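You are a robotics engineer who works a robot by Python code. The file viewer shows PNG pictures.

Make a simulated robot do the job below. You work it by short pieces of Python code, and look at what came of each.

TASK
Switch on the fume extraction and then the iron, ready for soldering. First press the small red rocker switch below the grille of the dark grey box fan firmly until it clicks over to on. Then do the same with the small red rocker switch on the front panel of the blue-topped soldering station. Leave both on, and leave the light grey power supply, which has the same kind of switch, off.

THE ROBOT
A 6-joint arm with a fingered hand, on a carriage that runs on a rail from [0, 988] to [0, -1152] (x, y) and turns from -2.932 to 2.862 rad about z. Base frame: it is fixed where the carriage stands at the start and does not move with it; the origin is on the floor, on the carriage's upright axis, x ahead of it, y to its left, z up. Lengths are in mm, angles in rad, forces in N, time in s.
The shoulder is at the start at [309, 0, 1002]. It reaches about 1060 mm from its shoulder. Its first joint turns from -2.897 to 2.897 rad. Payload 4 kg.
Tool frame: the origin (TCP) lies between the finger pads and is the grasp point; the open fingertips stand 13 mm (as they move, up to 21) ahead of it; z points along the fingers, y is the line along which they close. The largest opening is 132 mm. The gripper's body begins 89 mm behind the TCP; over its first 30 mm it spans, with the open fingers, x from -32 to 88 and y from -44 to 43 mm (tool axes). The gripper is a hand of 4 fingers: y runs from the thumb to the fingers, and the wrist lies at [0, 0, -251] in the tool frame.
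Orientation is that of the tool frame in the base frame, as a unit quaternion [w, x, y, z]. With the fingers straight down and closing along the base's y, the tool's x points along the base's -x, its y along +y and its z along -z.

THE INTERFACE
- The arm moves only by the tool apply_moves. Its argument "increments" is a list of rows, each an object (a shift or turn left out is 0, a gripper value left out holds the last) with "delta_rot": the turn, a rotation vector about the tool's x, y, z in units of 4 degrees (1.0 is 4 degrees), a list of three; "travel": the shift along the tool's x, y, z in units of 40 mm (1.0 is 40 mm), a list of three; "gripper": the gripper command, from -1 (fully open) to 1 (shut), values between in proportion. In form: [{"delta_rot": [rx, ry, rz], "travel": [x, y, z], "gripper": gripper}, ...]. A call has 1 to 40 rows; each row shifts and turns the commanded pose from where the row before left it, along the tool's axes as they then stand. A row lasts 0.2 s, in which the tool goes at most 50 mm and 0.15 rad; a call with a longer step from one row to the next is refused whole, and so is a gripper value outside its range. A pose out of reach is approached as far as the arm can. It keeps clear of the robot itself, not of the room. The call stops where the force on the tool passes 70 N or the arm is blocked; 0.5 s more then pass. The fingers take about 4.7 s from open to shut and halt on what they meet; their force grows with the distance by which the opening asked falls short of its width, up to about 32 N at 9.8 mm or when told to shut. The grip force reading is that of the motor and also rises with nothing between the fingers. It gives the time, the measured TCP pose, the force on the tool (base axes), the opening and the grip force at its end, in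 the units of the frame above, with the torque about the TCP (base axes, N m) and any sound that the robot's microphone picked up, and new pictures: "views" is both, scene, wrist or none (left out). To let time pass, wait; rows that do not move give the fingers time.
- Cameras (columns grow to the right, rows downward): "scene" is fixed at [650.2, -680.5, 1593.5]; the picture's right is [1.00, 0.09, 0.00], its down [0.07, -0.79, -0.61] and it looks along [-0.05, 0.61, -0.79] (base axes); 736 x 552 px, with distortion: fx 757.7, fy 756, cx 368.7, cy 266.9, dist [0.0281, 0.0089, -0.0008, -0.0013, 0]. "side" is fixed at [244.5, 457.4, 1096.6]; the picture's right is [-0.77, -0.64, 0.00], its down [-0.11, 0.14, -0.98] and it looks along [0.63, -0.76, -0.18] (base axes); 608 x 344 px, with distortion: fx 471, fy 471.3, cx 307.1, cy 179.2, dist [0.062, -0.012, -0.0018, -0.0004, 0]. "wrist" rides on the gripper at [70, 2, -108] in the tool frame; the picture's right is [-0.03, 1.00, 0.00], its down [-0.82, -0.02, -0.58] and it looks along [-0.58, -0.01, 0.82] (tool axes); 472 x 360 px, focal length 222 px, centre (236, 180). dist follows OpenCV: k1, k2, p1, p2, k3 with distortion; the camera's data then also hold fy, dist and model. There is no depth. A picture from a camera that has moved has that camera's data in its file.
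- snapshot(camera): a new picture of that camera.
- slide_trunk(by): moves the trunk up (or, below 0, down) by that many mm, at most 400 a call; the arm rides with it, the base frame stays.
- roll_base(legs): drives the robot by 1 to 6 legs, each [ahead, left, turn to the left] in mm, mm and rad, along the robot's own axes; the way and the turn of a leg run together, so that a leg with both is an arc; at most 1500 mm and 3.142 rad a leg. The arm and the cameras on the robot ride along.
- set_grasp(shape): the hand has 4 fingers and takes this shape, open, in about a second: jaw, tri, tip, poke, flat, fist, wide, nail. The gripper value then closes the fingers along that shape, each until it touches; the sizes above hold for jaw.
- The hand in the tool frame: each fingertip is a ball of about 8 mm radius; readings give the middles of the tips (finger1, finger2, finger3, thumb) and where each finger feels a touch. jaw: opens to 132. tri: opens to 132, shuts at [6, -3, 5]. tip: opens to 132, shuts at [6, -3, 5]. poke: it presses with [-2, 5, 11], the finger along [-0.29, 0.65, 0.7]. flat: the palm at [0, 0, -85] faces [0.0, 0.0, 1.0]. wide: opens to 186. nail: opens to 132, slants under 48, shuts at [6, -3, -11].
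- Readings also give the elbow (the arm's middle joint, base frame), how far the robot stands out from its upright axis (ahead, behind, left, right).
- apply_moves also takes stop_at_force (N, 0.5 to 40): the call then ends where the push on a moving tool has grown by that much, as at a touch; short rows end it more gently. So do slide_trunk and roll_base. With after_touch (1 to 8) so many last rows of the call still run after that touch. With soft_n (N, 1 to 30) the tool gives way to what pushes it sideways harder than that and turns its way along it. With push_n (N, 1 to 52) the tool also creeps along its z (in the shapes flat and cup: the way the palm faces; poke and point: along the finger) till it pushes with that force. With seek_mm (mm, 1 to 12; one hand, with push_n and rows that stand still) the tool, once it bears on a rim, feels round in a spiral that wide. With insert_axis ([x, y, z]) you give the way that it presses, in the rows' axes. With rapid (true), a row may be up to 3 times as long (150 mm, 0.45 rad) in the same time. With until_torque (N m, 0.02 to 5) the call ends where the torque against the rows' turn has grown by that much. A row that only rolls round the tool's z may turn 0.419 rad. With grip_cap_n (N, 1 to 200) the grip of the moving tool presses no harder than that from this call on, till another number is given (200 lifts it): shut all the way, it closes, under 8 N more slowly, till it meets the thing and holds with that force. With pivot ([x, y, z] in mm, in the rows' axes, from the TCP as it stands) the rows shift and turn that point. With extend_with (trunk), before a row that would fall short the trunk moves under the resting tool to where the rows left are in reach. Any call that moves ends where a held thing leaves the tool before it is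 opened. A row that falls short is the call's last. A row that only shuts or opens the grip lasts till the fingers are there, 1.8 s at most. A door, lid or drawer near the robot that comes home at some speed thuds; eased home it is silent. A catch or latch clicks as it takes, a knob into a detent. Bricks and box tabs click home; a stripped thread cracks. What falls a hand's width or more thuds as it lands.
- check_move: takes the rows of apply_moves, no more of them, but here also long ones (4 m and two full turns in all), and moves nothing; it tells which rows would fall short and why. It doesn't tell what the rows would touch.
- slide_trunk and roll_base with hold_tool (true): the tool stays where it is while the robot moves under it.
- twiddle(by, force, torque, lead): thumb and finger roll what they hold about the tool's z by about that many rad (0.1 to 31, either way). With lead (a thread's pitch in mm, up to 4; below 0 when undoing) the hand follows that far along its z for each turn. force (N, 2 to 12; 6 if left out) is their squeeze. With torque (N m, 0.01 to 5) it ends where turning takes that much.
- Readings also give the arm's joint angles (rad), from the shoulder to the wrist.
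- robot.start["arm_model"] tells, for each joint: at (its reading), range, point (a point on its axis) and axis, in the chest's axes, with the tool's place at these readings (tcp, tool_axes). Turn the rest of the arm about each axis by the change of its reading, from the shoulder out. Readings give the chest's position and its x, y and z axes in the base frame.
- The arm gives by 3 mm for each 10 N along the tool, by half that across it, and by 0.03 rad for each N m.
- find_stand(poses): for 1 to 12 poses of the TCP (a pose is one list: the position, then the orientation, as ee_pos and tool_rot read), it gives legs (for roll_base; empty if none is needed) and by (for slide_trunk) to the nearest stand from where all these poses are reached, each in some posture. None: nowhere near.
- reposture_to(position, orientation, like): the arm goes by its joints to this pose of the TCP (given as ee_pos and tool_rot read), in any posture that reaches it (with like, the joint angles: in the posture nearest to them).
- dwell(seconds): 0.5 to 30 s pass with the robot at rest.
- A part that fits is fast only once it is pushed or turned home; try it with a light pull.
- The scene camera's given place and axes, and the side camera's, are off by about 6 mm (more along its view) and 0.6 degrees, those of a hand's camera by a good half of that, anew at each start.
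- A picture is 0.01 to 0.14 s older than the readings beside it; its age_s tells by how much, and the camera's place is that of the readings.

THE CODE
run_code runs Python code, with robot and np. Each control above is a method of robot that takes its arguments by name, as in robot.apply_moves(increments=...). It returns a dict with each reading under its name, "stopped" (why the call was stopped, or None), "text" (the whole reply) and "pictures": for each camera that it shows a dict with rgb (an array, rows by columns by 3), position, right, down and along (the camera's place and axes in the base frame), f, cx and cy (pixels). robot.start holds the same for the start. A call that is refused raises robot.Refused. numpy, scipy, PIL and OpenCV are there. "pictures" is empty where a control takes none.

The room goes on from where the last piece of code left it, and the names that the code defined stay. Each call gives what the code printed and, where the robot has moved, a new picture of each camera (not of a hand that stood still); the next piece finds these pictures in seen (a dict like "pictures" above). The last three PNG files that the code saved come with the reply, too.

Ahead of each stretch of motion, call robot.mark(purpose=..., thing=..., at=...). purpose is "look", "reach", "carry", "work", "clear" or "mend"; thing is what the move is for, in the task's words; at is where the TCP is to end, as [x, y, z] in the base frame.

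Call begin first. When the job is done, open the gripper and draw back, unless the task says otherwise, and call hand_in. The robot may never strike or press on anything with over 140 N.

Request:
begin()

```text
The code runs in /workdir/runs/start0.
clock: 0.0
ee_pos: [408.7, -471.7, 989.5]
tool_rot: [-0.001, 0.0, 1.0, 0.0]
contact_force: [-0.8, 0.4, 0.1]
ft_torque: [-0.01, -0.05, -0.01]
opening: 132.0
grasp_force: 0.1
shape: jaw
fingertips: [[17.7, 74.0, 5.2], [-18.4, 74.5, 4.4], [-18.2, -73.9, 4.8], [18.4, -74.8, 4.9]]
joint angles: [1.363, 0.244, 0.0, 1.88, 0.0, 1.019, -2.934]
elbow: [336.9, -136.0, 1403.5]
trunk travel left (down, up): [-316.0, 312.0]
robot x, y, heading: [1.5, 1.0, 0.004]
stands out: [457.0, 300.0, 1218.0, 1382.0]
chest position: [309.6, -0.4, 1001.6]
chest axes: [[1.0, 0.0, 0.0], [0.0, 1.0, 0.0], [0.0, 0.0, 1.0]]
at 0 s; pictures: scene, wrist, side
```

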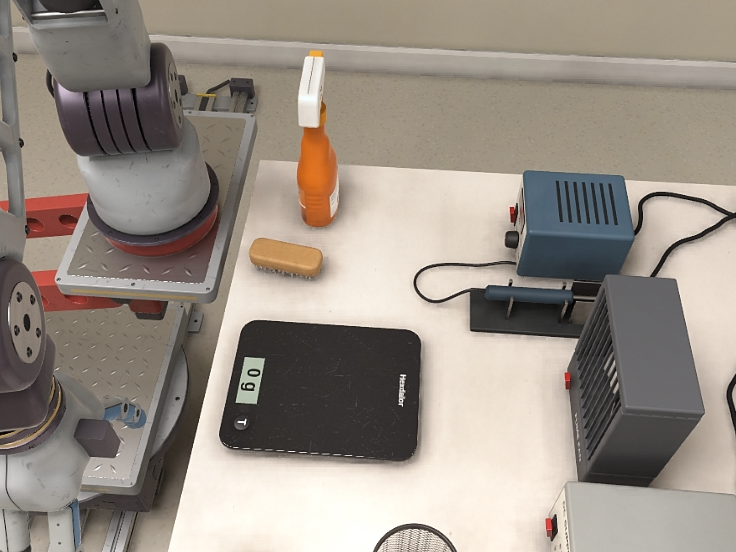

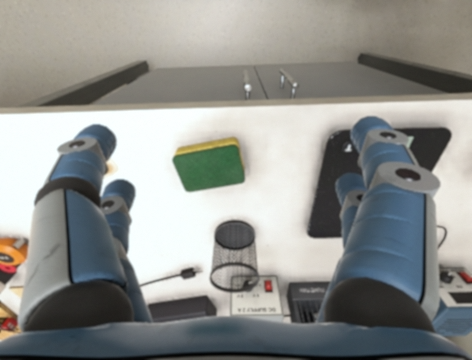

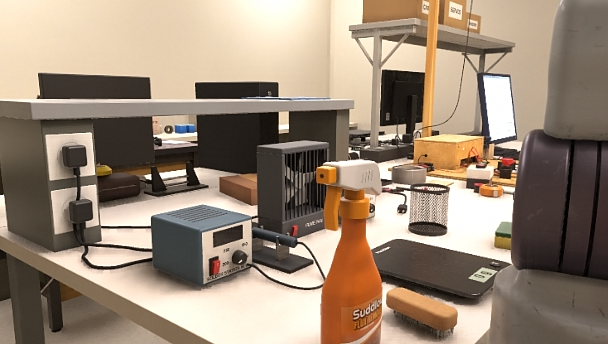

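```python
from PIL import Image
import cv2, json
s=robot.start
print(s.keys())
for k,v in s.items():
    if k not in('pictures',): print(k, v)
P=s['pictures']
for n,p in P.items():
    print(n,{k:v for k,v in p.items() if k!='rgb'})
    Image.fromarray(p['rgb']).save(f'{n}0.png')
def crop(p,box,sc,name):
    im=Image.fromarray(p['rgb'] if isinstance(p,dict) else p).crop(box)
    im=im.resize((im.width*sc,im.height*sc),Image.BICUBIC); im.save(name)
crop(P['scene'],(480,150,736,552),3,'a.png')
crop(P['side'],(140,130,380,310),5,'b.png')
crop(P['wrist'],(200,240,472,360),4,'c.png')
```

```text
dict_keys(['stopped', 'text', 'clock', 'ee_pos', 'tool_rot', 'contact_force', 'ft_torque', 'opening', 'grasp_force', 'shape', 'fingertips', 'joint angles', 'elbow', 'trunk travel left (down, up)', 'robot x, y, heading', 'stands out', 'chest position', 'chest axes', 'pictures', 'arm_model'])
stopped None
text clock: 0.0
ee_pos: [408.7, -471.7, 989.5]
tool_rot: [-0.001, 0.0, 1.0, 0.0]
contact_force: [-0.8, 0.4, 0.1]
ft_torque: [-0.01, -0.05, -0.01]
opening: 132.0
grasp_force: 0.1
shape: jaw
fingertips: [[17.7, 74.0, 5.2], [-18.4, 74.5, 4.4], [-18.2, -73.9, 4.8], [18.4, -74.8, 4.9]]
joint angles: [1.363, 0.244, 0.0, 1.88, 0.0, 1.019, -2.934]
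elbow: [336.9, -136.0, 1403.5]
trunk travel left (down, up): [-316.0, 312.0]
robot x, y, heading: [1.5, 1.0, 0.004]
stands out: [457.0, 300.0, 1218.0, 1382.0]
chest position: [309.6, -0.4, 1001.6]
chest axes: [[1.0, 0.0, 0.0], [0.0, 1.0, 0.0], [0.0, 0.0, 1.0]]
clock 0.0
ee_pos [408.7, -471.7, 989.5]
tool_rot [-0.001, 0.0, 1.0, 0.0]
contact_force [-0.8, 0.4, 0.1]
ft_torque [-0.01, -0.05, -0.01]
opening 132.0
grasp_force 0.1
shape jaw
fingertips [[17.7, 74.0, 5.2], [-18.4, 74.5, 4.4], [-18.2, -73.9, 4.8], [18.4, -74.8, 4.9]]
joint angles [1.363, 0.244, 0.0, 1.88, 0.0, 1.019, -2.934]
elbow [336.9, -136.0, 1403.5]
trunk travel left (down, up) [-316.0, 312.0]
robot x, y, heading [1.5, 1.0, 0.004]
stands out [457.0, 300.0, 1218.0, 1382.0]
chest position [309.6, -0.4, 1001.6]
chest axes [[1.0, 0.0, 0.0], [0.0, 1.0, 0.0], [0.0, 0.0, 1.0]]
arm_model {'at': [1.3638, 0.24365, 0.0, 1.87902, 0.0, 1.01892, -2.93477], 'range': [[-2.86234, 2.86234], [-1.46608, 2.05949], [0.0, 0.0], [0.03491, 2.56563], [-2.86234, 2.86234], [-2.00713, 2.00713], [-3.00197, 3.00197]], 'point': [[0.0, 0.0, -162.5], [0.0, 0.0, 0.0], [6.3, -30.0, 123.4], [29.0, -138.1, 401.8], [54.4, -259.0, 372.8], [99.1, -472.0, 238.8], [99.1, -472.0, 168.8]], 'axis': [[0.0, 0.0, -1.0], [0.9787, 0.2055, 0.0], [0.0, 0.0, 0.0], [0.9787, 0.2055, 0.0], [0.175, -0.8334, -0.5243], [0.9787, 0.2055, 0.0], [-0.0001, 0.0001, -1.0]], 'slides': [False, False, False, False, False, False, False], 'tcp': [99.1, -472.0, -12.6], 'tool_axes': [[-1.0, -0.0001, 0.0001], [-0.0001, 1.0, 0.0001], [-0.0001, 0.0001, -1.0]]}
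scene {'position': array([ 650.2, -680.5, 1593.5]), 'right': array([0.9961, 0.0881, 0.    ]), 'down': array([ 0.0699, -0.7904, -0.6086]), 'along': array([-0.0536,  0.6062, -0.7935]), 'f': 757.7, 'cx': 368.7, 'cy': 266.9, 'fy': 756.0, 'dist': array([ 0.0281,  0.0089, -0.0008, -0.0013,  0.    ]), 'model': 'radial', 'age_s': 0.022}
wrist {'position': array([ 337.9, -469.2, 1097.6]), 'right': array([ 0.0246,  0.9997, -0.    ]), 'down': array([ 0.8156, -0.02  ,  0.5783]), 'along': array([ 0.5782, -0.0142, -0.8158]), 'f': 221.6, 'cx': 236.0, 'cy': 180.0, 'age_s': 0.025}
side {'position': array([ 244.5,  457.4, 1096.6]), 'right': array([-0.7695, -0.6386,  0.    ]), 'down': array([-0.1146,  0.1381, -0.9838]), 'along': array([ 0.6282, -0.7571, -0.1794]), 'f': 471.0, 'cx': 307.1, 'cy': 179.2, 'fy': 471.3, 'dist': array([ 0.062 , -0.012 , -0.0018, -0.0004,  0.    ]), 'model': 'radial', 'age_s': 0.054}
at 0 s; pictures: a.png, b.png, c.png
```

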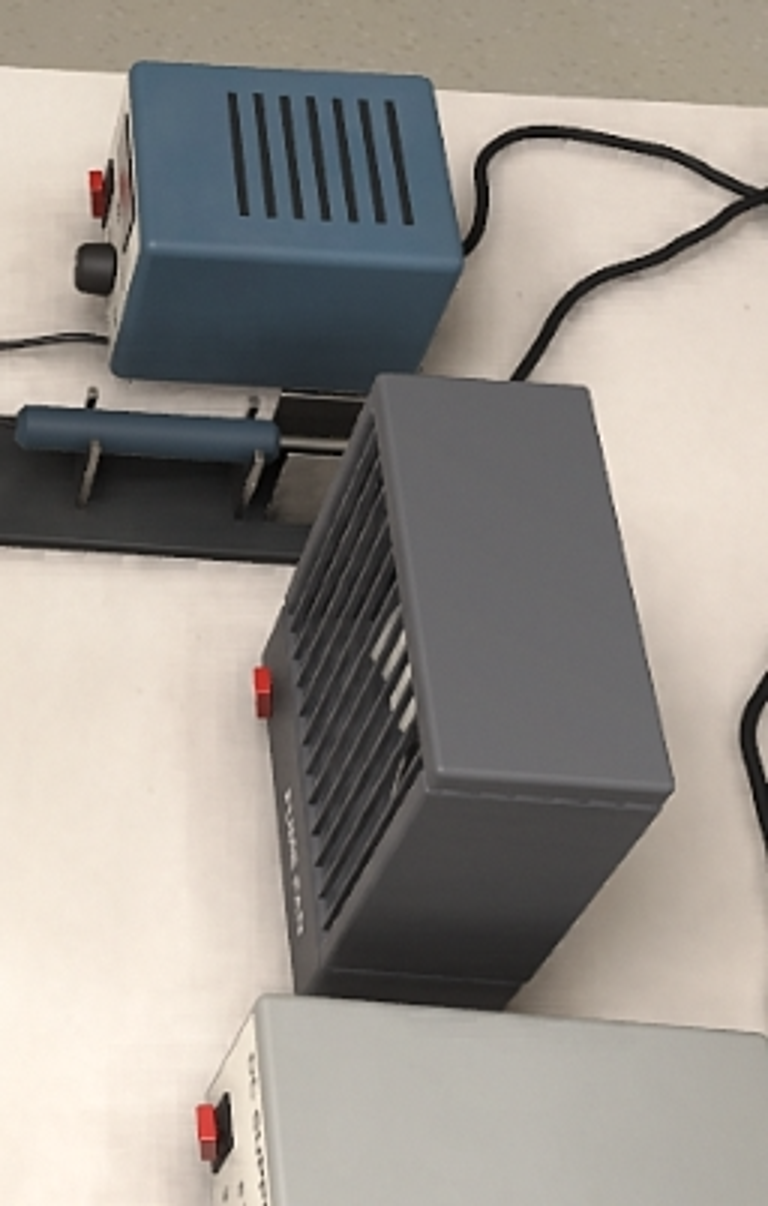

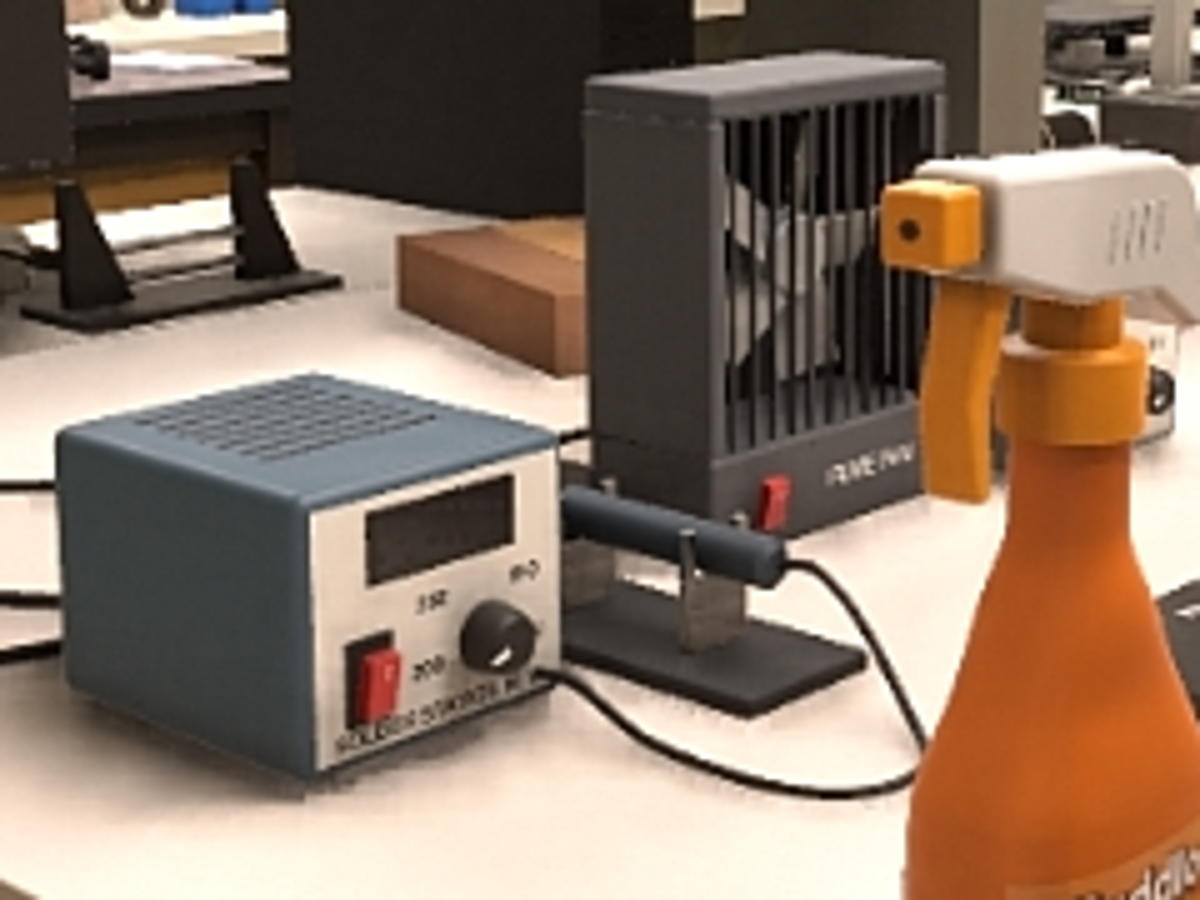

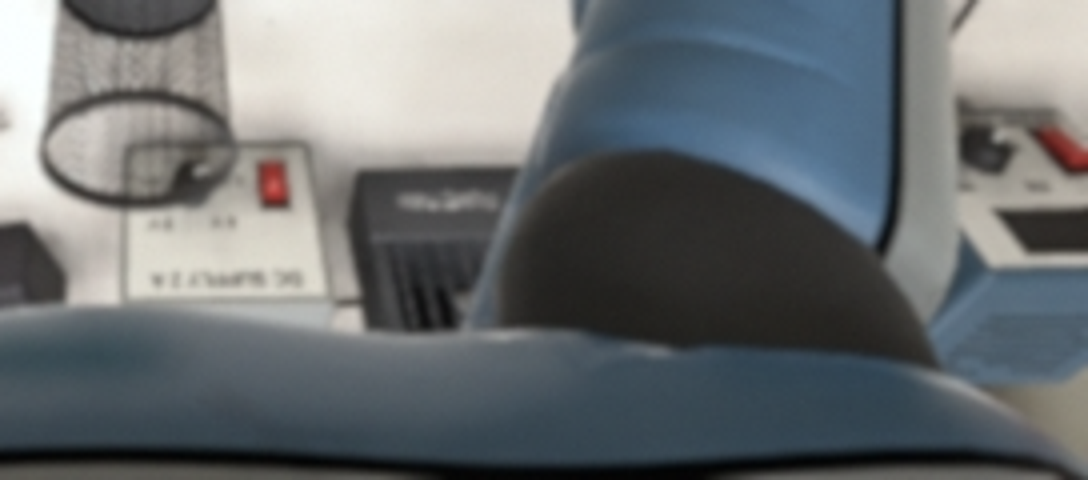

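```python
def avgsnap(cam,n=6):
    ps=[]
    for i in range(n):
        r=robot.snapshot(camera=cam)
        ps.append(r['pictures'][cam])
    p=dict(ps[0]); p['rgb']=np.mean([q['rgb'].astype(float) for q in ps],0).round().astype(np.uint8)
    return p
A={c:avgsnap(c,4) for c in ('scene','side','wrist')}
def K(p): return np.array([[p['f'],0,p['cx']],[0,p.get('fy',p['f']),p['cy']],[0,0,1.]])
def ray(p,u,v):
    d=np.array(p.get('dist',np.zeros(5)),float)
    x,y=cv2.undistortPoints(np.array([[[u,v]]],float),K(p),d)[0,0]
    r=x*np.array(p['right'])+y*np.array(p['down'])+np.array(p['along'])
    return np.array(p['position'],float), r/np.linalg.norm(r)
def proj(p,X):
    X=np.atleast_2d(np.array(X,float))
    R=np.array([p['right'],p['down'],p['along']])
    Xc=(X-p['position'])@R.T
    uv,_=cv2.projectPoints(Xc,np.zeros(3),np.zeros(3),K(p),np.array(p.get('dist',np.zeros(5)),float))
    return uv[:,0]
def tri(*obs):
    M=np.zeros((3,3));b=np.zeros(3);rs=[]
    for p,u,v in obs:
        o,r=ray(p,u,v);Q=np.eye(3)-np.outer(r,r);M+=Q;b+=Q@o;rs.append((o,Q))
    X=np.linalg.solve(M,b)
    return X.round(1),[round(float(np.linalg.norm(Q@(X-o))),1) for o,Q in rs]
def onz(p,u,v,z):
    o,r=ray(p,u,v);return (o+r*(z-o[2])/r[2]).round(1)
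from PIL import ImageDraw
def gcrop(p,box,sc,step=10):
    im=Image.fromarray(p['rgb']).crop(box)
    im=im.resize((im.width*sc,im.height*sc),Image.BICUBIC)
    d=ImageDraw.Draw(im)
    for x in range((box[0]//step+1)*step,box[2],step):
        X=(x-box[0]+.5)*sc; d.line([X,0,X,8],fill=(0,255,0)); d.text((X+2,8),str(x),fill=(0,255,0))
    for y in range((box[1]//step+1)*step,box[3],step):
        Y=(y-box[1]+.5)*sc; d.line([0,Y,8,Y],fill=(0,255,0)); d.text((10,Y-5),str(y),fill=(0,255,0))
    return im
def hcat(ims,name):
    W=sum(i.width for i in ims);H=max(i.height for i in ims)
    o=Image.new('RGB',(W,H));x=0
    for i in ims:o.paste(i,(x,0));x+=i.width
    o.save(name)
hcat([gcrop(A['scene'],(495,190,535,255),12),gcrop(A['scene'],(550,350,590,415),12),gcrop(A['scene'],(535,495,575,552),12)],'a.png')
hcat([gcrop(A['side'],(195,240,255,295),12),gcrop(A['side'],(275,205,330,260),12)],'b.png')
```

```text
at 0 s; pictures: a.png, b.png
```

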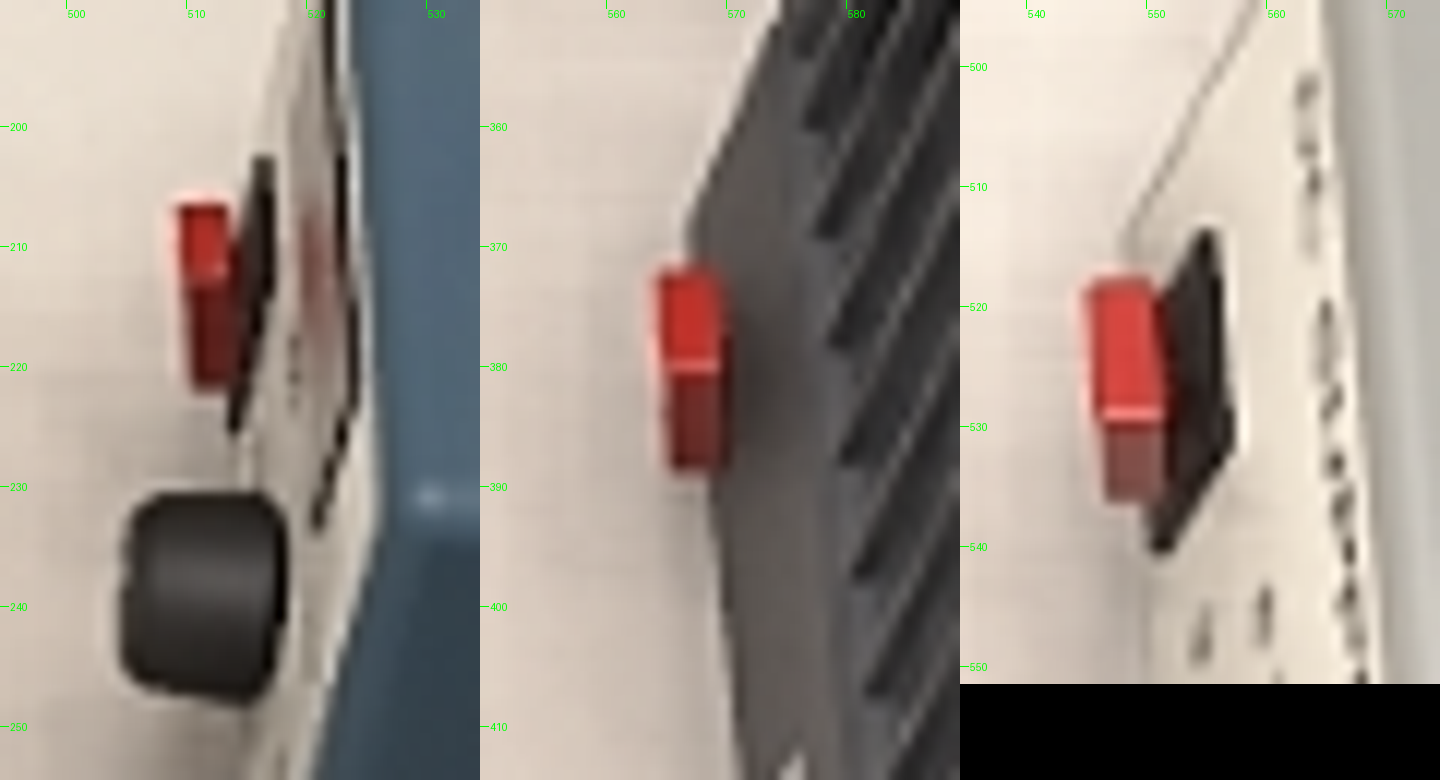

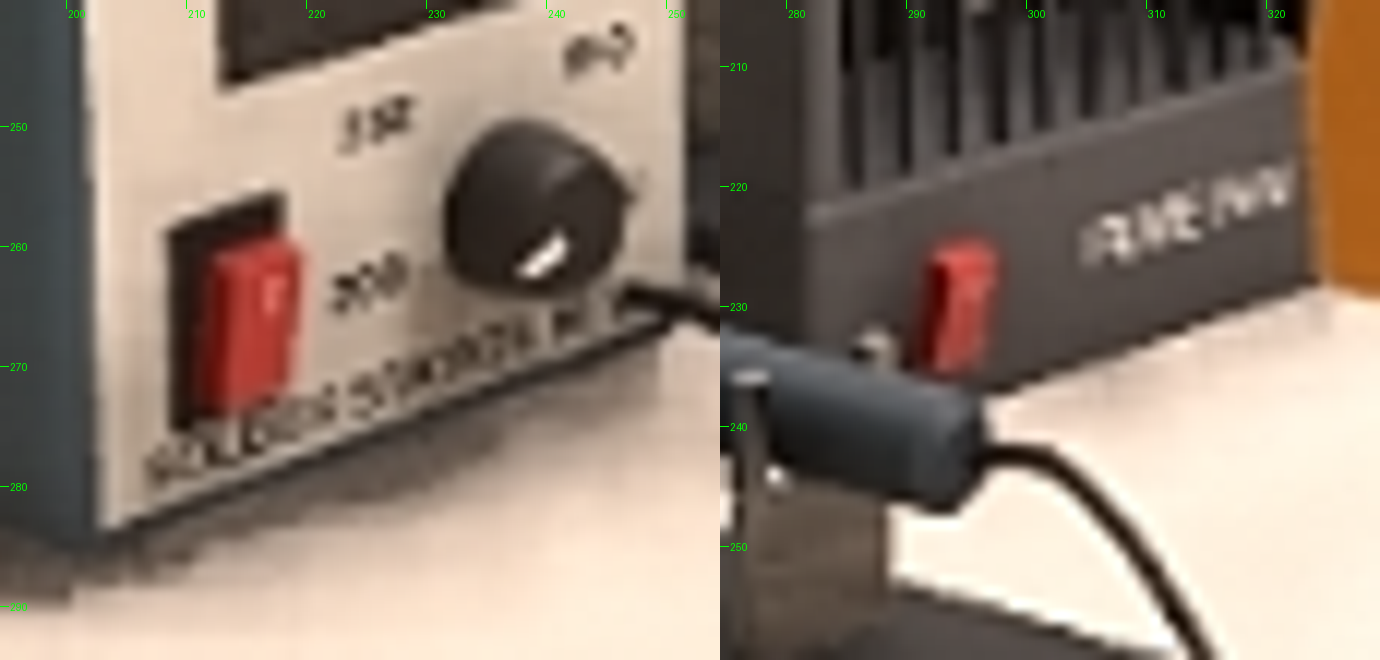

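```python
S,D,W=A['scene'],A['side'],A['wrist']
print('station sw top front', tri((S,509.5,209.5),(D,216.8,261)))
print('station sw bottom front', tri((S,510.3,219),(D,215.5,273)))
print('fan sw top front', tri((S,564.3,376),(D,295.8,225.8)))
print('fan sw bottom front', tri((S,565,385),(D,294.5,235.5)))
print('knob front', tri((S,504.5,239),(D,240.5,258)))
print('station top FL', tri((S,524,171),(D,200.5,230.5)))
print('station top FR', tri((S,527,231.5),(D,251,216.5)))
print('station top BR', tri((S,634,236),(D,203,204.5)))
print('station top BL', tri((S,623.5,175.5),(D,151.5,216.5)))
print('station bottom FR', tri((S,517,274),(D,251,265.5)))
print('fan top FL', tri((S,605.5,275),(D,282.5,149)))
print('fan top FR', tri((S,622,410),(D,328.5,142.5)))
print('fan top BL', tri((S,676,278.5),(D,257,145.5)))
print('iron end', tri((S,486,292.5),(D,295,242.5)))
print('bottle nozzle', tri((S,316,52),(D,322,168)))
print('psu sw', tri((S,546,527),(W,268,286)))
print('station sw wr', tri((S,510,214),(W,466,277)))
print('scale corner', tri((S,420,332),(D,372,250)))
```

```text
station sw top front (array([782.8,  14.2, 841. ]), [7.4, 7.4])
station sw bottom front (array([786.6,  14.6, 821.2]), [7.1, 7.1])
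fan sw top front (array([ 839.2, -231.8,  833.1]), [5.7, 5.7])
fan sw bottom front (array([ 843.7, -232.1,  812.3]), [5.1, 5.1])
knob front (array([777.5, -30.8, 833.8]), [8.8, 8.8])
station top FL (array([793.3,  35.5, 892.3]), [6.3, 6.3])
station top FR (array([793.8, -68. , 892.5]), [6.6, 6.6])
station top BR (array([919.5, -66.7, 894.5]), [5.1, 5.1])
station top BL (array([919.3,  37.3, 892.9]), [5.6, 5.6])
station bottom FR (array([795.6, -68.2, 807.1]), [7.1, 7.1])
fan top FL (array([ 849. , -203.7,  989.1]), [4.8, 4.8])
fan top FR (array([ 849.7, -352.4,  989.4]), [6.2, 6.2])
fan top BL (array([ 917.3, -202.9,  990.7]), [4.9, 4.9])
iron end (array([ 750.3, -128.4,  842.5]), [6.2, 6.2])
bottle nozzle (array([ 523.3,   88.2, 1020.1]), [7.2, 7.2])
psu sw (array([ 802.9, -412.1,  839.4]), [0.6, 0.6])
station sw wr (array([778.3,  -2.4, 840.2]), [1.5, 1.5])
scale corner (array([ 659. , -200.1,  837. ]), [10.3, 10.3])
at 0 s; pictures: none, as the robot has not moved
```

```python
robot.mark(purpose="reach",thing="red rocker switch of the dark grey box fan",at=[832,-235,830])
r=robot.set_grasp(shape="poke")
print(r['text'])
for z in (800,810):
    print(z,'bottle base',onz(S,319,212,z),'brush',onz(S,286,262,z+20),'cup',onz(S,415,523,z+100))
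    print('scale',[onz(S,u,v,z+22) for u,v in((243,320),(421,330),(417,457),(219,445))])
    print('table',onz(S,260,160,z),onz(S,170,550,z),onz(S,735,185,z))
print(tri((S,310,120),(D,380,170)))
```

```text
clock: 1.6
ee_pos: [408.7, -471.7, 989.6]
tool_rot: [-0.001, 0.0, 1.0, 0.0]
contact_force: [0.7, 0.8, 0.3]
ft_torque: [0.02, 0.0, 0.02]
opening: 0.0
grasp_force: 0.1
shape: poke
fingertips: [[18.2, 11.6, -30.0], [-18.3, 10.2, -31.4], [-18.5, -10.1, -30.8], [1.2, 1.0, 3.7]]
joint angles: [1.363, 0.244, 0.0, 1.88, 0.0, 1.019, -2.936]
elbow: [336.9, -136.0, 1403.5]
trunk travel left (down, up): [-316.0, 312.0]
robot x, y, heading: [1.5, 1.0, 0.004]
stands out: [457.0, 300.0, 1218.0, 1382.0]
chest position: [309.6, -0.4, 1001.6]
chest axes: [[1.0, 0.0, 0.0], [0.0, 1.0, 0.0], [0.0, 0.0, 1.0]]
800 bottle base [518.9  16.1 800. ] brush [490.8 -91.  820. ] cup [ 671.6 -441.4  900. ]
scale [array([ 453. , -185.9,  822. ]), array([ 669.4, -181.3,  822. ]), array([ 672.6, -343.6,  822. ]), array([ 458. , -348.4,  822. ])]
table [419.1 110.2 800. ] [ 427.  -455.7  800. ] [1105.5  118.9  800. ]
810 bottle base [520.6   7.3 810. ] brush [492.9 -98.7 830. ] cup [ 671.3 -444.8  910. ]
scale [array([ 455.6, -192.3,  832. ]), array([ 669.1, -187.8,  832. ]), array([ 672.3, -347.9,  832. ]), array([ 460.5, -352.7,  832. ])]
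table [422.  100.3 810. ] [ 429.8 -458.5  810. ] [1099.7  108.8  810. ]
(array([ 527.4,  -23.4, 1006.1]), [3.2, 3.2])
at 2 s; pictures: scene, wrist, side
```

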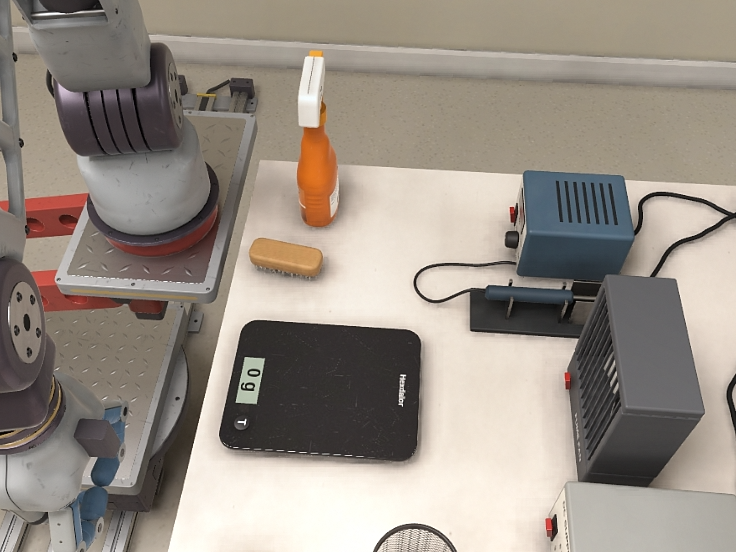

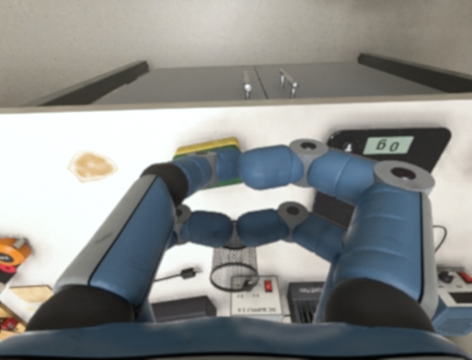

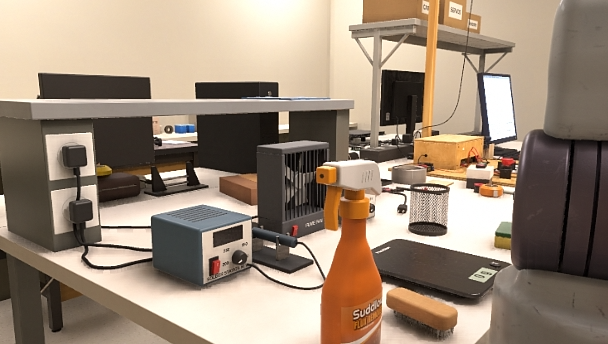

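```python
W1=avgsnap('wrist',4);S1=avgsnap('scene',4)
gcrop(W1,(0,90,472,360),3,20).save('a.png')
gcrop(S1,(0,230,200,552),4,20).save('b.png')
gcrop(W1,(220,255,360,330),9,10).save('c.png')
```

```text
at 2 s; pictures: a.png, b.png, c.png
```

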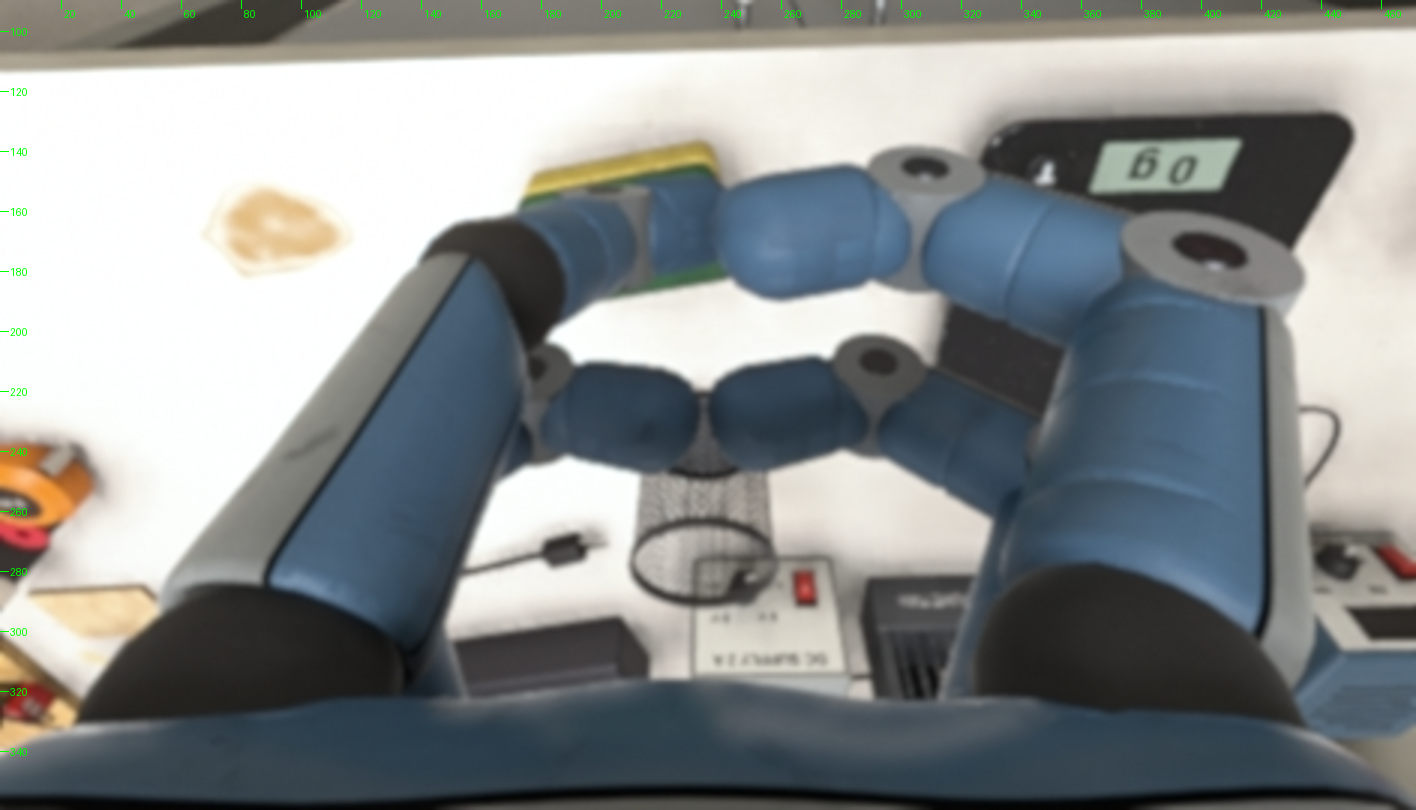

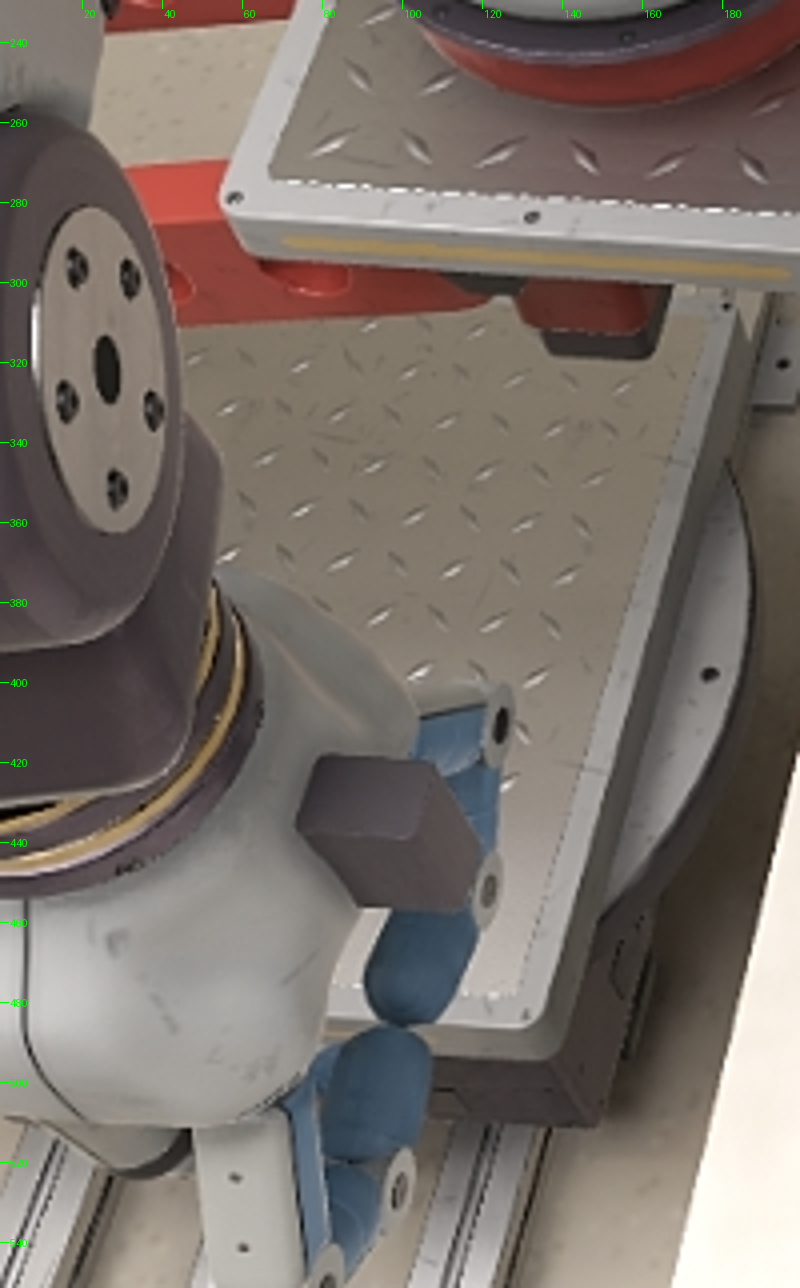

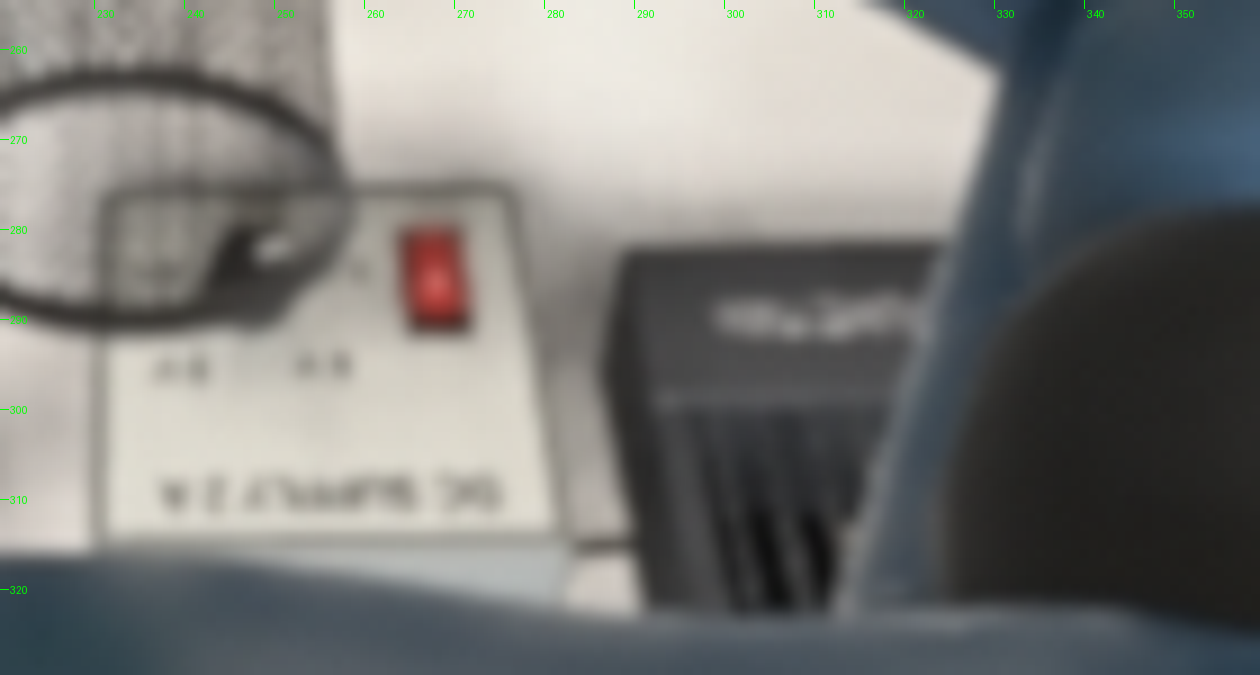

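```python
from scipy.spatial.transform import Rotation as Rot, Slerp
def RQ(q): return Rot.from_quat([q[1],q[2],q[3],q[0]])
def QR(R): x=R.as_quat(); return [x[3],x[0],x[1],x[2]]
cur=r
R0=RQ(cur['tool_rot']);p0=np.array(cur['ee_pos'])
def toolcam(p,rd):
    R=RQ(rd['tool_rot']).inv();q=dict(p)
    q['position']=R.apply(np.array(p['position'])-rd['ee_pos'])
    for k in('right','down','along'):q[k]=R.apply(np.array(p[k]))
    return q
T=toolcam(W1,cur);print({k:v for k,v in T.items() if k!='rgb'})
T2=dict(T);T2['position']=T['position']+[36.5,0,0]
print('DIP',tri((T,307.5,145),(T2,292,209.5)))
def onx(p,u,v,x):
    o,r=ray(p,u,v);return (o+r*(x-o[0])/r[0]).round(1)
print('PIP',onx(T,402,173,28),'DIP rim',onx(T,305,138.5,26),onx(T,327,148,26),onx(T,288,145,26))
print('tips',proj(T,cur['fingertips']))
tipsW=R0.apply(cur['fingertips'])+p0
print(proj(S1,tipsW))
print('thumb DIP',onx(T,207,168,7),'PIP',onx(T,165,182,15))
# scene+wrist table points
print('scale disp',tri((S1,244.5,356.5),(W1,413,135.5)),tri((S1,236,402),(W1,367.5,136.5)),tri((S1,257,403.5),(W1,362.5,153.5)),tri((S1,265,358),(W1,407,152.5)))
print('psu top FL',tri((S1,567,482),(W1,282,315)),'fan bottom FR',tri((S1,578.5,480),(W1,288.5,282.5)))
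print('cup',onz(W1,234,235,805),tri((W1,234,277),(D,429,187)),tri((W1,234,235),(D,427,229)))
print('sponge',onz(W1,210,168,835))
```

```text
{'position': array([  71.01605818,    2.5       , -107.95818394]), 'right': array([-2.4499951e-02,  9.9970000e-01, -4.8999951e-05]), 'down': array([-0.81444157, -0.0199    , -0.58003004]), 'along': array([-0.57983024, -0.0141    ,  0.81454197]), 'f': 221.6, 'cx': 236.0, 'cy': 180.0, 'age_s': 0.055}
DIP (array([ 29.4,  29.9, -25.4]), [0.9, 0.9])
PIP [ 28.   57.8 -45.4] DIP rim [ 26.   33.6 -12.4] [ 26.   40.6 -22.3] [ 26.   24.5 -18.7]
tips [[260.48881619 174.38060023]
 [255.20292369 234.76569531]
 [215.9342783  234.7631119 ]
 [236.34637411 166.72595267]]
[[ 65.61800039 464.96731495]
 [110.24179445 469.60805349]
 [102.73924495 495.13154509]
 [ 94.7222461  495.52620412]]
thumb DIP [  7.  -14.8  -6.3] PIP [ 15.  -29.9 -29.7]
scale disp (array([ 465.1, -237.9,  824.5]), [0.1, 0.1]) (array([ 466.2, -296. ,  822.1]), [0.2, 0.2]) (array([ 490.6, -296.8,  824.6]), [0.1, 0.1]) (array([ 489.4, -238.1,  826.5]), [0.8, 0.8])
psu top FL (array([ 813.9, -388.4,  893.9]), [1.0, 1.0]) fan bottom FR (array([ 845.7, -352.9,  809.7]), [3.9, 3.9])
cup [ 677.7 -481.4  805. ] (array([ 679.7, -480.7,  894.9]), [2.4, 2.4]) (array([ 681.3, -481.5,  802.5]), [0.4, 0.4])
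sponge [ 502.6 -509.6  835. ]
at 2 s; pictures: none, as the robot has not moved
```

```python
TIP=np.array([1.2,1.0,3.7])
def ori(phi,yaw=0,alpha=0):
    f=np.radians(phi)
    z=np.array([np.cos(f),0,-np.sin(f)]);y=np.array([0,1.,0]);x=np.cross(y,z)
    return Rot.from_euler('z',yaw,degrees=True)*Rot.from_euler('x',alpha,degrees=True)*Rot.from_matrix(np.c_[x,y,z])
def tcp_for(tip,R): return np.array(tip,float)-R.apply(TIP)
def rows_from(p,R,poses):
    rows=[]
    for q,Q in poses:
        rows.append({'travel':(R.inv().apply(q-p)/40).tolist(),'delta_rot':(np.degrees((R.inv()*Q).as_rotvec())/4).tolist()})
        p,R=q,Q
    return rows
am=robot.start['arm_model']
def fk(q,chest=np.array([309.6,-0.4,1001.6])):
    pts=np.array(am['point'],float);ax=np.array(am['axis'],float);t=np.array(am['tcp'],float);R=Rot.from_matrix(np.array(am['tool_axes']).T)
    for i in range(7):
        n=np.linalg.norm(ax[i])
        if n==0: continue
        Q=Rot.from_rotvec(ax[i]/n*(q[i]-am['at'][i]));c=pts[i].copy()
        pts[i+1:]=Q.apply(pts[i+1:]-c)+c if i<6 else pts[i+1:]
        if i<6: ax[i+1:]=Q.apply(ax[i+1:])
        t=Q.apply(t-c)+c;R=Q*R
    return t+chest,R,pts+chest,ax
from scipy.optimize import least_squares
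def ik(p,R,q0,chest=np.array([309.6,-0.4,1001.6])):
    def f(q):
        t,Q,_,_=fk(q,chest);return np.r_[t-p,300*(Q*R.inv()).as_rotvec(),0.05*(q-q0)]
    return least_squares(f,q0).x
Rf=ori(45);Rs=ori(50)
pf=tcp_for([831,-235,828],Rf);ps=tcp_for([760,10,836],Rs)
print(robot.check_move(increments=rows_from(p0,R0,[(pf,Rf),(pf+[-60,0,70],Rf),(ps+[0,0,70],Rs),(ps,Rs)]))['text'])
print(robot.find_stand(poses=[list(pf)+QR(Rf),list(ps)+QR(Rs)])['text'])
np.set_printoptions(precision=2,suppress=True)
for cy in (0,150,235,-150):
    ch=np.array([309.6,cy,1001.6]);q=np.array(cur['joint angles']);print('carriage',cy)
    way=[(p0+[0,cy,0],R0),(pf,Rf),(ps+[0,0,70],Rs),(ps,Rs)]
    for (a,Ra),(b,Rb) in zip(way,way[1:]):
        sl=Slerp([0,1],Rot.concatenate([Ra,Rb]))
        for t in np.linspace(0,1,6)[1:]:
            q=ik(a+(b-a)*t,sl(t),q,ch)
        pts=fk(q,ch)[2];print(q,'elbow',pts[3].round(),'j5',pts[4].round(),'wrist',pts[5].round())
```

```text
would fall short: row 1, 2, 3, 4 (row 1: joint 6 at its end (1 is at the shoulder); short by 275.0 mm and 0.454 rad; the last pose is in reach with the trunk moved by 100.0 mm; with extend_with the robot looks for a place from which the rows are in reach)
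fingertips at the last pose, as now bent (base frame): [[724.0, 21.0, 852.0], [752.0, 19.0, 875.0], [752.0, -1.0, 875.0], [760.0, 9.0, 836.0]]
legs: []
by: 100.0
carriage 0
[ 0.6   0.53  0.    2.26  2.21  0.53 -4.31] elbow [ 513. -141. 1348.] j5 [ 579. -186. 1249.] wrist [ 651. -236. 1009.]
[-0.03  0.1   0.    2.57  3.23  0.23 -4.77] elbow [ 391.    3. 1420.] j5 [ 482.    5. 1330.] wrist [ 597.    9. 1102.]
[-0.03  0.32  0.    2.62  3.18  0.49 -4.73] elbow [ 480.    5. 1392.] j5 [ 544.    7. 1282.] wrist [ 597.    9. 1032.]
carriage 150
[ 0.85  0.66 -0.    1.95  1.66  0.56 -3.92] elbow [ 502.  -67. 1313.] j5 [ 566. -139. 1230.] wrist [ 651. -236. 1009.]
[ 0.46  0.16 -0.    2.49  2.04  0.32 -3.99] elbow [ 405.  103. 1414.] j5 [ 488.   62. 1327.] wrist [ 597.    9. 1102.]
[ 0.46  0.35 -0.    2.53  2.48  0.48 -4.46] elbow [ 475.   69. 1385.] j5 [ 538.   38. 1279.] wrist [ 597.    9. 1032.]
carriage 235
[ 0.94  0.76  0.    1.73  1.39  0.62 -3.69] elbow [ 498.  -24. 1282.] j5 [ 560. -109. 1211.] wrist [ 651. -236. 1009.]
[ 0.67  0.24  0.    2.37  1.67  0.41 -3.8 ] elbow [ 418.  150. 1404.] j5 [ 494.   90. 1322.] wrist [ 597.    9. 1102.]
[ 0.67  0.41  0.    2.4   2.09  0.48 -4.26] elbow [ 471.  108. 1375.] j5 [ 532.   60. 1274.] wrist [ 597.    9. 1032.]
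carriage -150
[ 0.25  0.46 -0.    2.44  2.81  0.55 -4.6 ] elbow [ 526. -204. 1364.] j5 [ 592. -221. 1257.] wrist [ 651. -236. 1009.]
[-0.51  0.17  0.    2.47  4.33  0.34 -5.48] elbow [ 408.  -96. 1412.] j5 [ 489.  -51. 1326.] wrist [ 597.    9. 1102.]
[-0.51  0.36  0.    2.5   3.89  0.47 -5.  ] elbow [ 475.  -59. 1383.] j5 [ 537.  -24. 1278.] wrist [ 597.    9. 1032.]
at 2 s; pictures: scene, wrist, side
```

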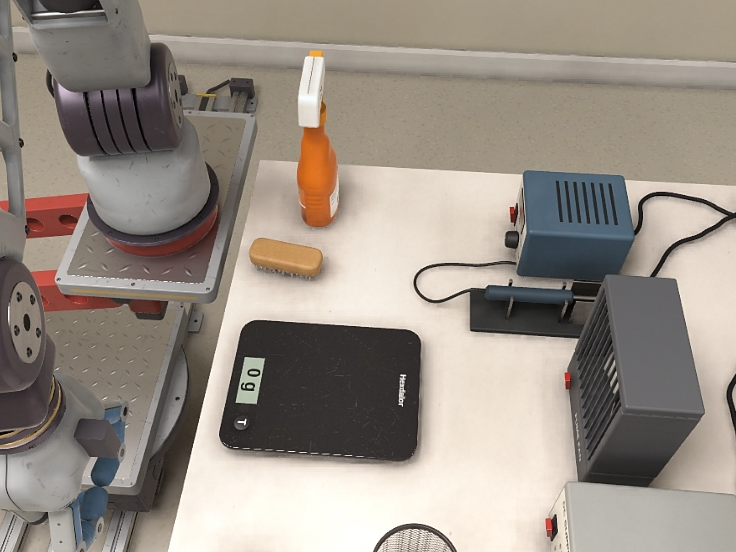

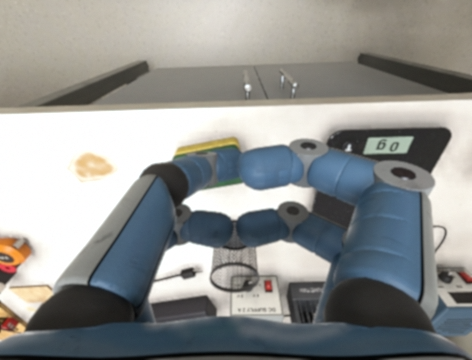

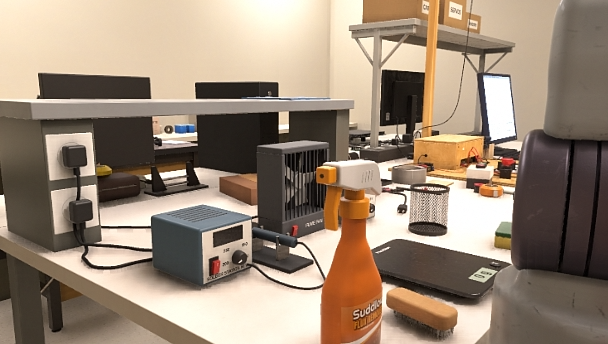

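```python
ch=np.array([309.6,180,1001.6]);qs=np.array(cur['joint angles'])
pre=tcp_for([785,-235,868],Rf)
qf=ik(pre,Rf,np.array([0.88,0.6,0,1.9,-1.5,-0.58,-0.8]),ch);print(qf)
for t in np.linspace(0,1,11):
    tt,R,pts,_=fk(qs+(qf-qs)*t,ch);print(tt.round(),'z',R.apply([0,0,1]),'cam',(tt+R.apply([88,0,-95])).round(),'wrist',pts[5].round())
q=qf
for p,R in [(pf,Rf),(tcp_for([770,-150,895],Rs),Rs),(ps+[0,-30,50],Rs),(ps,Rs)]:
    q=ik(p,R,q,ch);print(q)
```

```text
[ 0.95  0.57  0.    1.96 -1.68 -0.62 -0.65]
[ 409. -291.  988.] z [-0.  0. -1.] cam [ 321. -292. 1084.] wrist [ 409. -292. 1240.]
[ 407. -332.  974.] z [-0.09 -0.15 -0.98] cam [ 328. -310. 1074.] wrist [ 430. -293. 1221.]
[ 419. -371.  965.] z [-0.13 -0.31 -0.94] cam [ 344. -328. 1062.] wrist [ 451. -293. 1202.]
[ 446. -406.  961.] z [-0.1  -0.45 -0.88] cam [ 369. -347. 1047.] wrist [ 472. -291. 1183.]
[ 488. -430.  957.] z [-0.02 -0.57 -0.82] cam [ 403. -363. 1028.] wrist [ 492. -288. 1164.]
[ 541. -441.  951.] z [ 0.11 -0.63 -0.77] cam [ 444. -374. 1006.] wrist [ 512. -283. 1145.]
[ 601. -434.  942.] z [ 0.27 -0.63 -0.73] cam [ 492. -374.  980.] wrist [ 532. -277. 1126.]
[ 661. -409.  928.] z [ 0.43 -0.56 -0.71] cam [ 543. -362.  953.] wrist [ 552. -268. 1106.]
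[ 715. -365.  911.] z [ 0.58 -0.42 -0.7 ] cam [ 590. -333.  925.] wrist [ 570. -259. 1087.]
[ 758. -306.  892.] z [ 0.67 -0.23 -0.7 ] cam [ 629. -290.  899.] wrist [ 588. -248. 1068.]
[ 783. -236.  871.] z [ 0.71 -0.   -0.71] cam [ 654. -236.  876.] wrist [ 605. -236. 1049.]
[ 0.88  0.69  0.    1.88 -1.58 -0.58 -0.7 ]
[ 0.84  0.39  0.    2.15 -1.74 -0.51 -0.52]
[ 0.61  0.26  0.    2.42 -1.23 -0.4  -0.86]
[ 0.54  0.37  0.    2.49 -0.8  -0.47 -1.25]
at 2 s; pictures: none, as the robot has not moved
```

```python
robot.mark(purpose="reach",thing="red rocker switch of the dark grey box fan",at=pre.round().tolist())
cur=robot.roll_base(legs=[[0,180,0]])
print(cur['text'])
```

```text
clock: 3.3
ee_pos: [409.5, -291.8, 989.7]
tool_rot: [-0.001, 0.0, 1.0, 0.0]
contact_force: [0.0, 0.8, 0.0]
ft_torque: [0.02, -0.03, 0.01]
opening: 0.0
grasp_force: 0.0
shape: poke
fingertips: [[17.8, 10.9, -32.9], [-18.1, 11.6, -33.5], [-18.3, -11.3, -32.9], [0.1, -0.6, 4.5]]
joint angles: [1.363, 0.244, 0.0, 1.88, 0.0, 1.019, -2.934]
elbow: [336.4, 39.9, 1403.4]
trunk travel left (down, up): [-316.0, 312.0]
robot x, y, heading: [-2.6, 179.8, 0.001]
stands out: [457.0, 300.0, 1038.0, 1562.0]
chest position: [310.4, 180.1, 1002.3]
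chest axes: [[1.0, 0.0001, 0.0], [-0.0001, 1.0, 0.0], [0.0, 0.0, 1.0]]
at 3 s; pictures: scene, wrist, side
```

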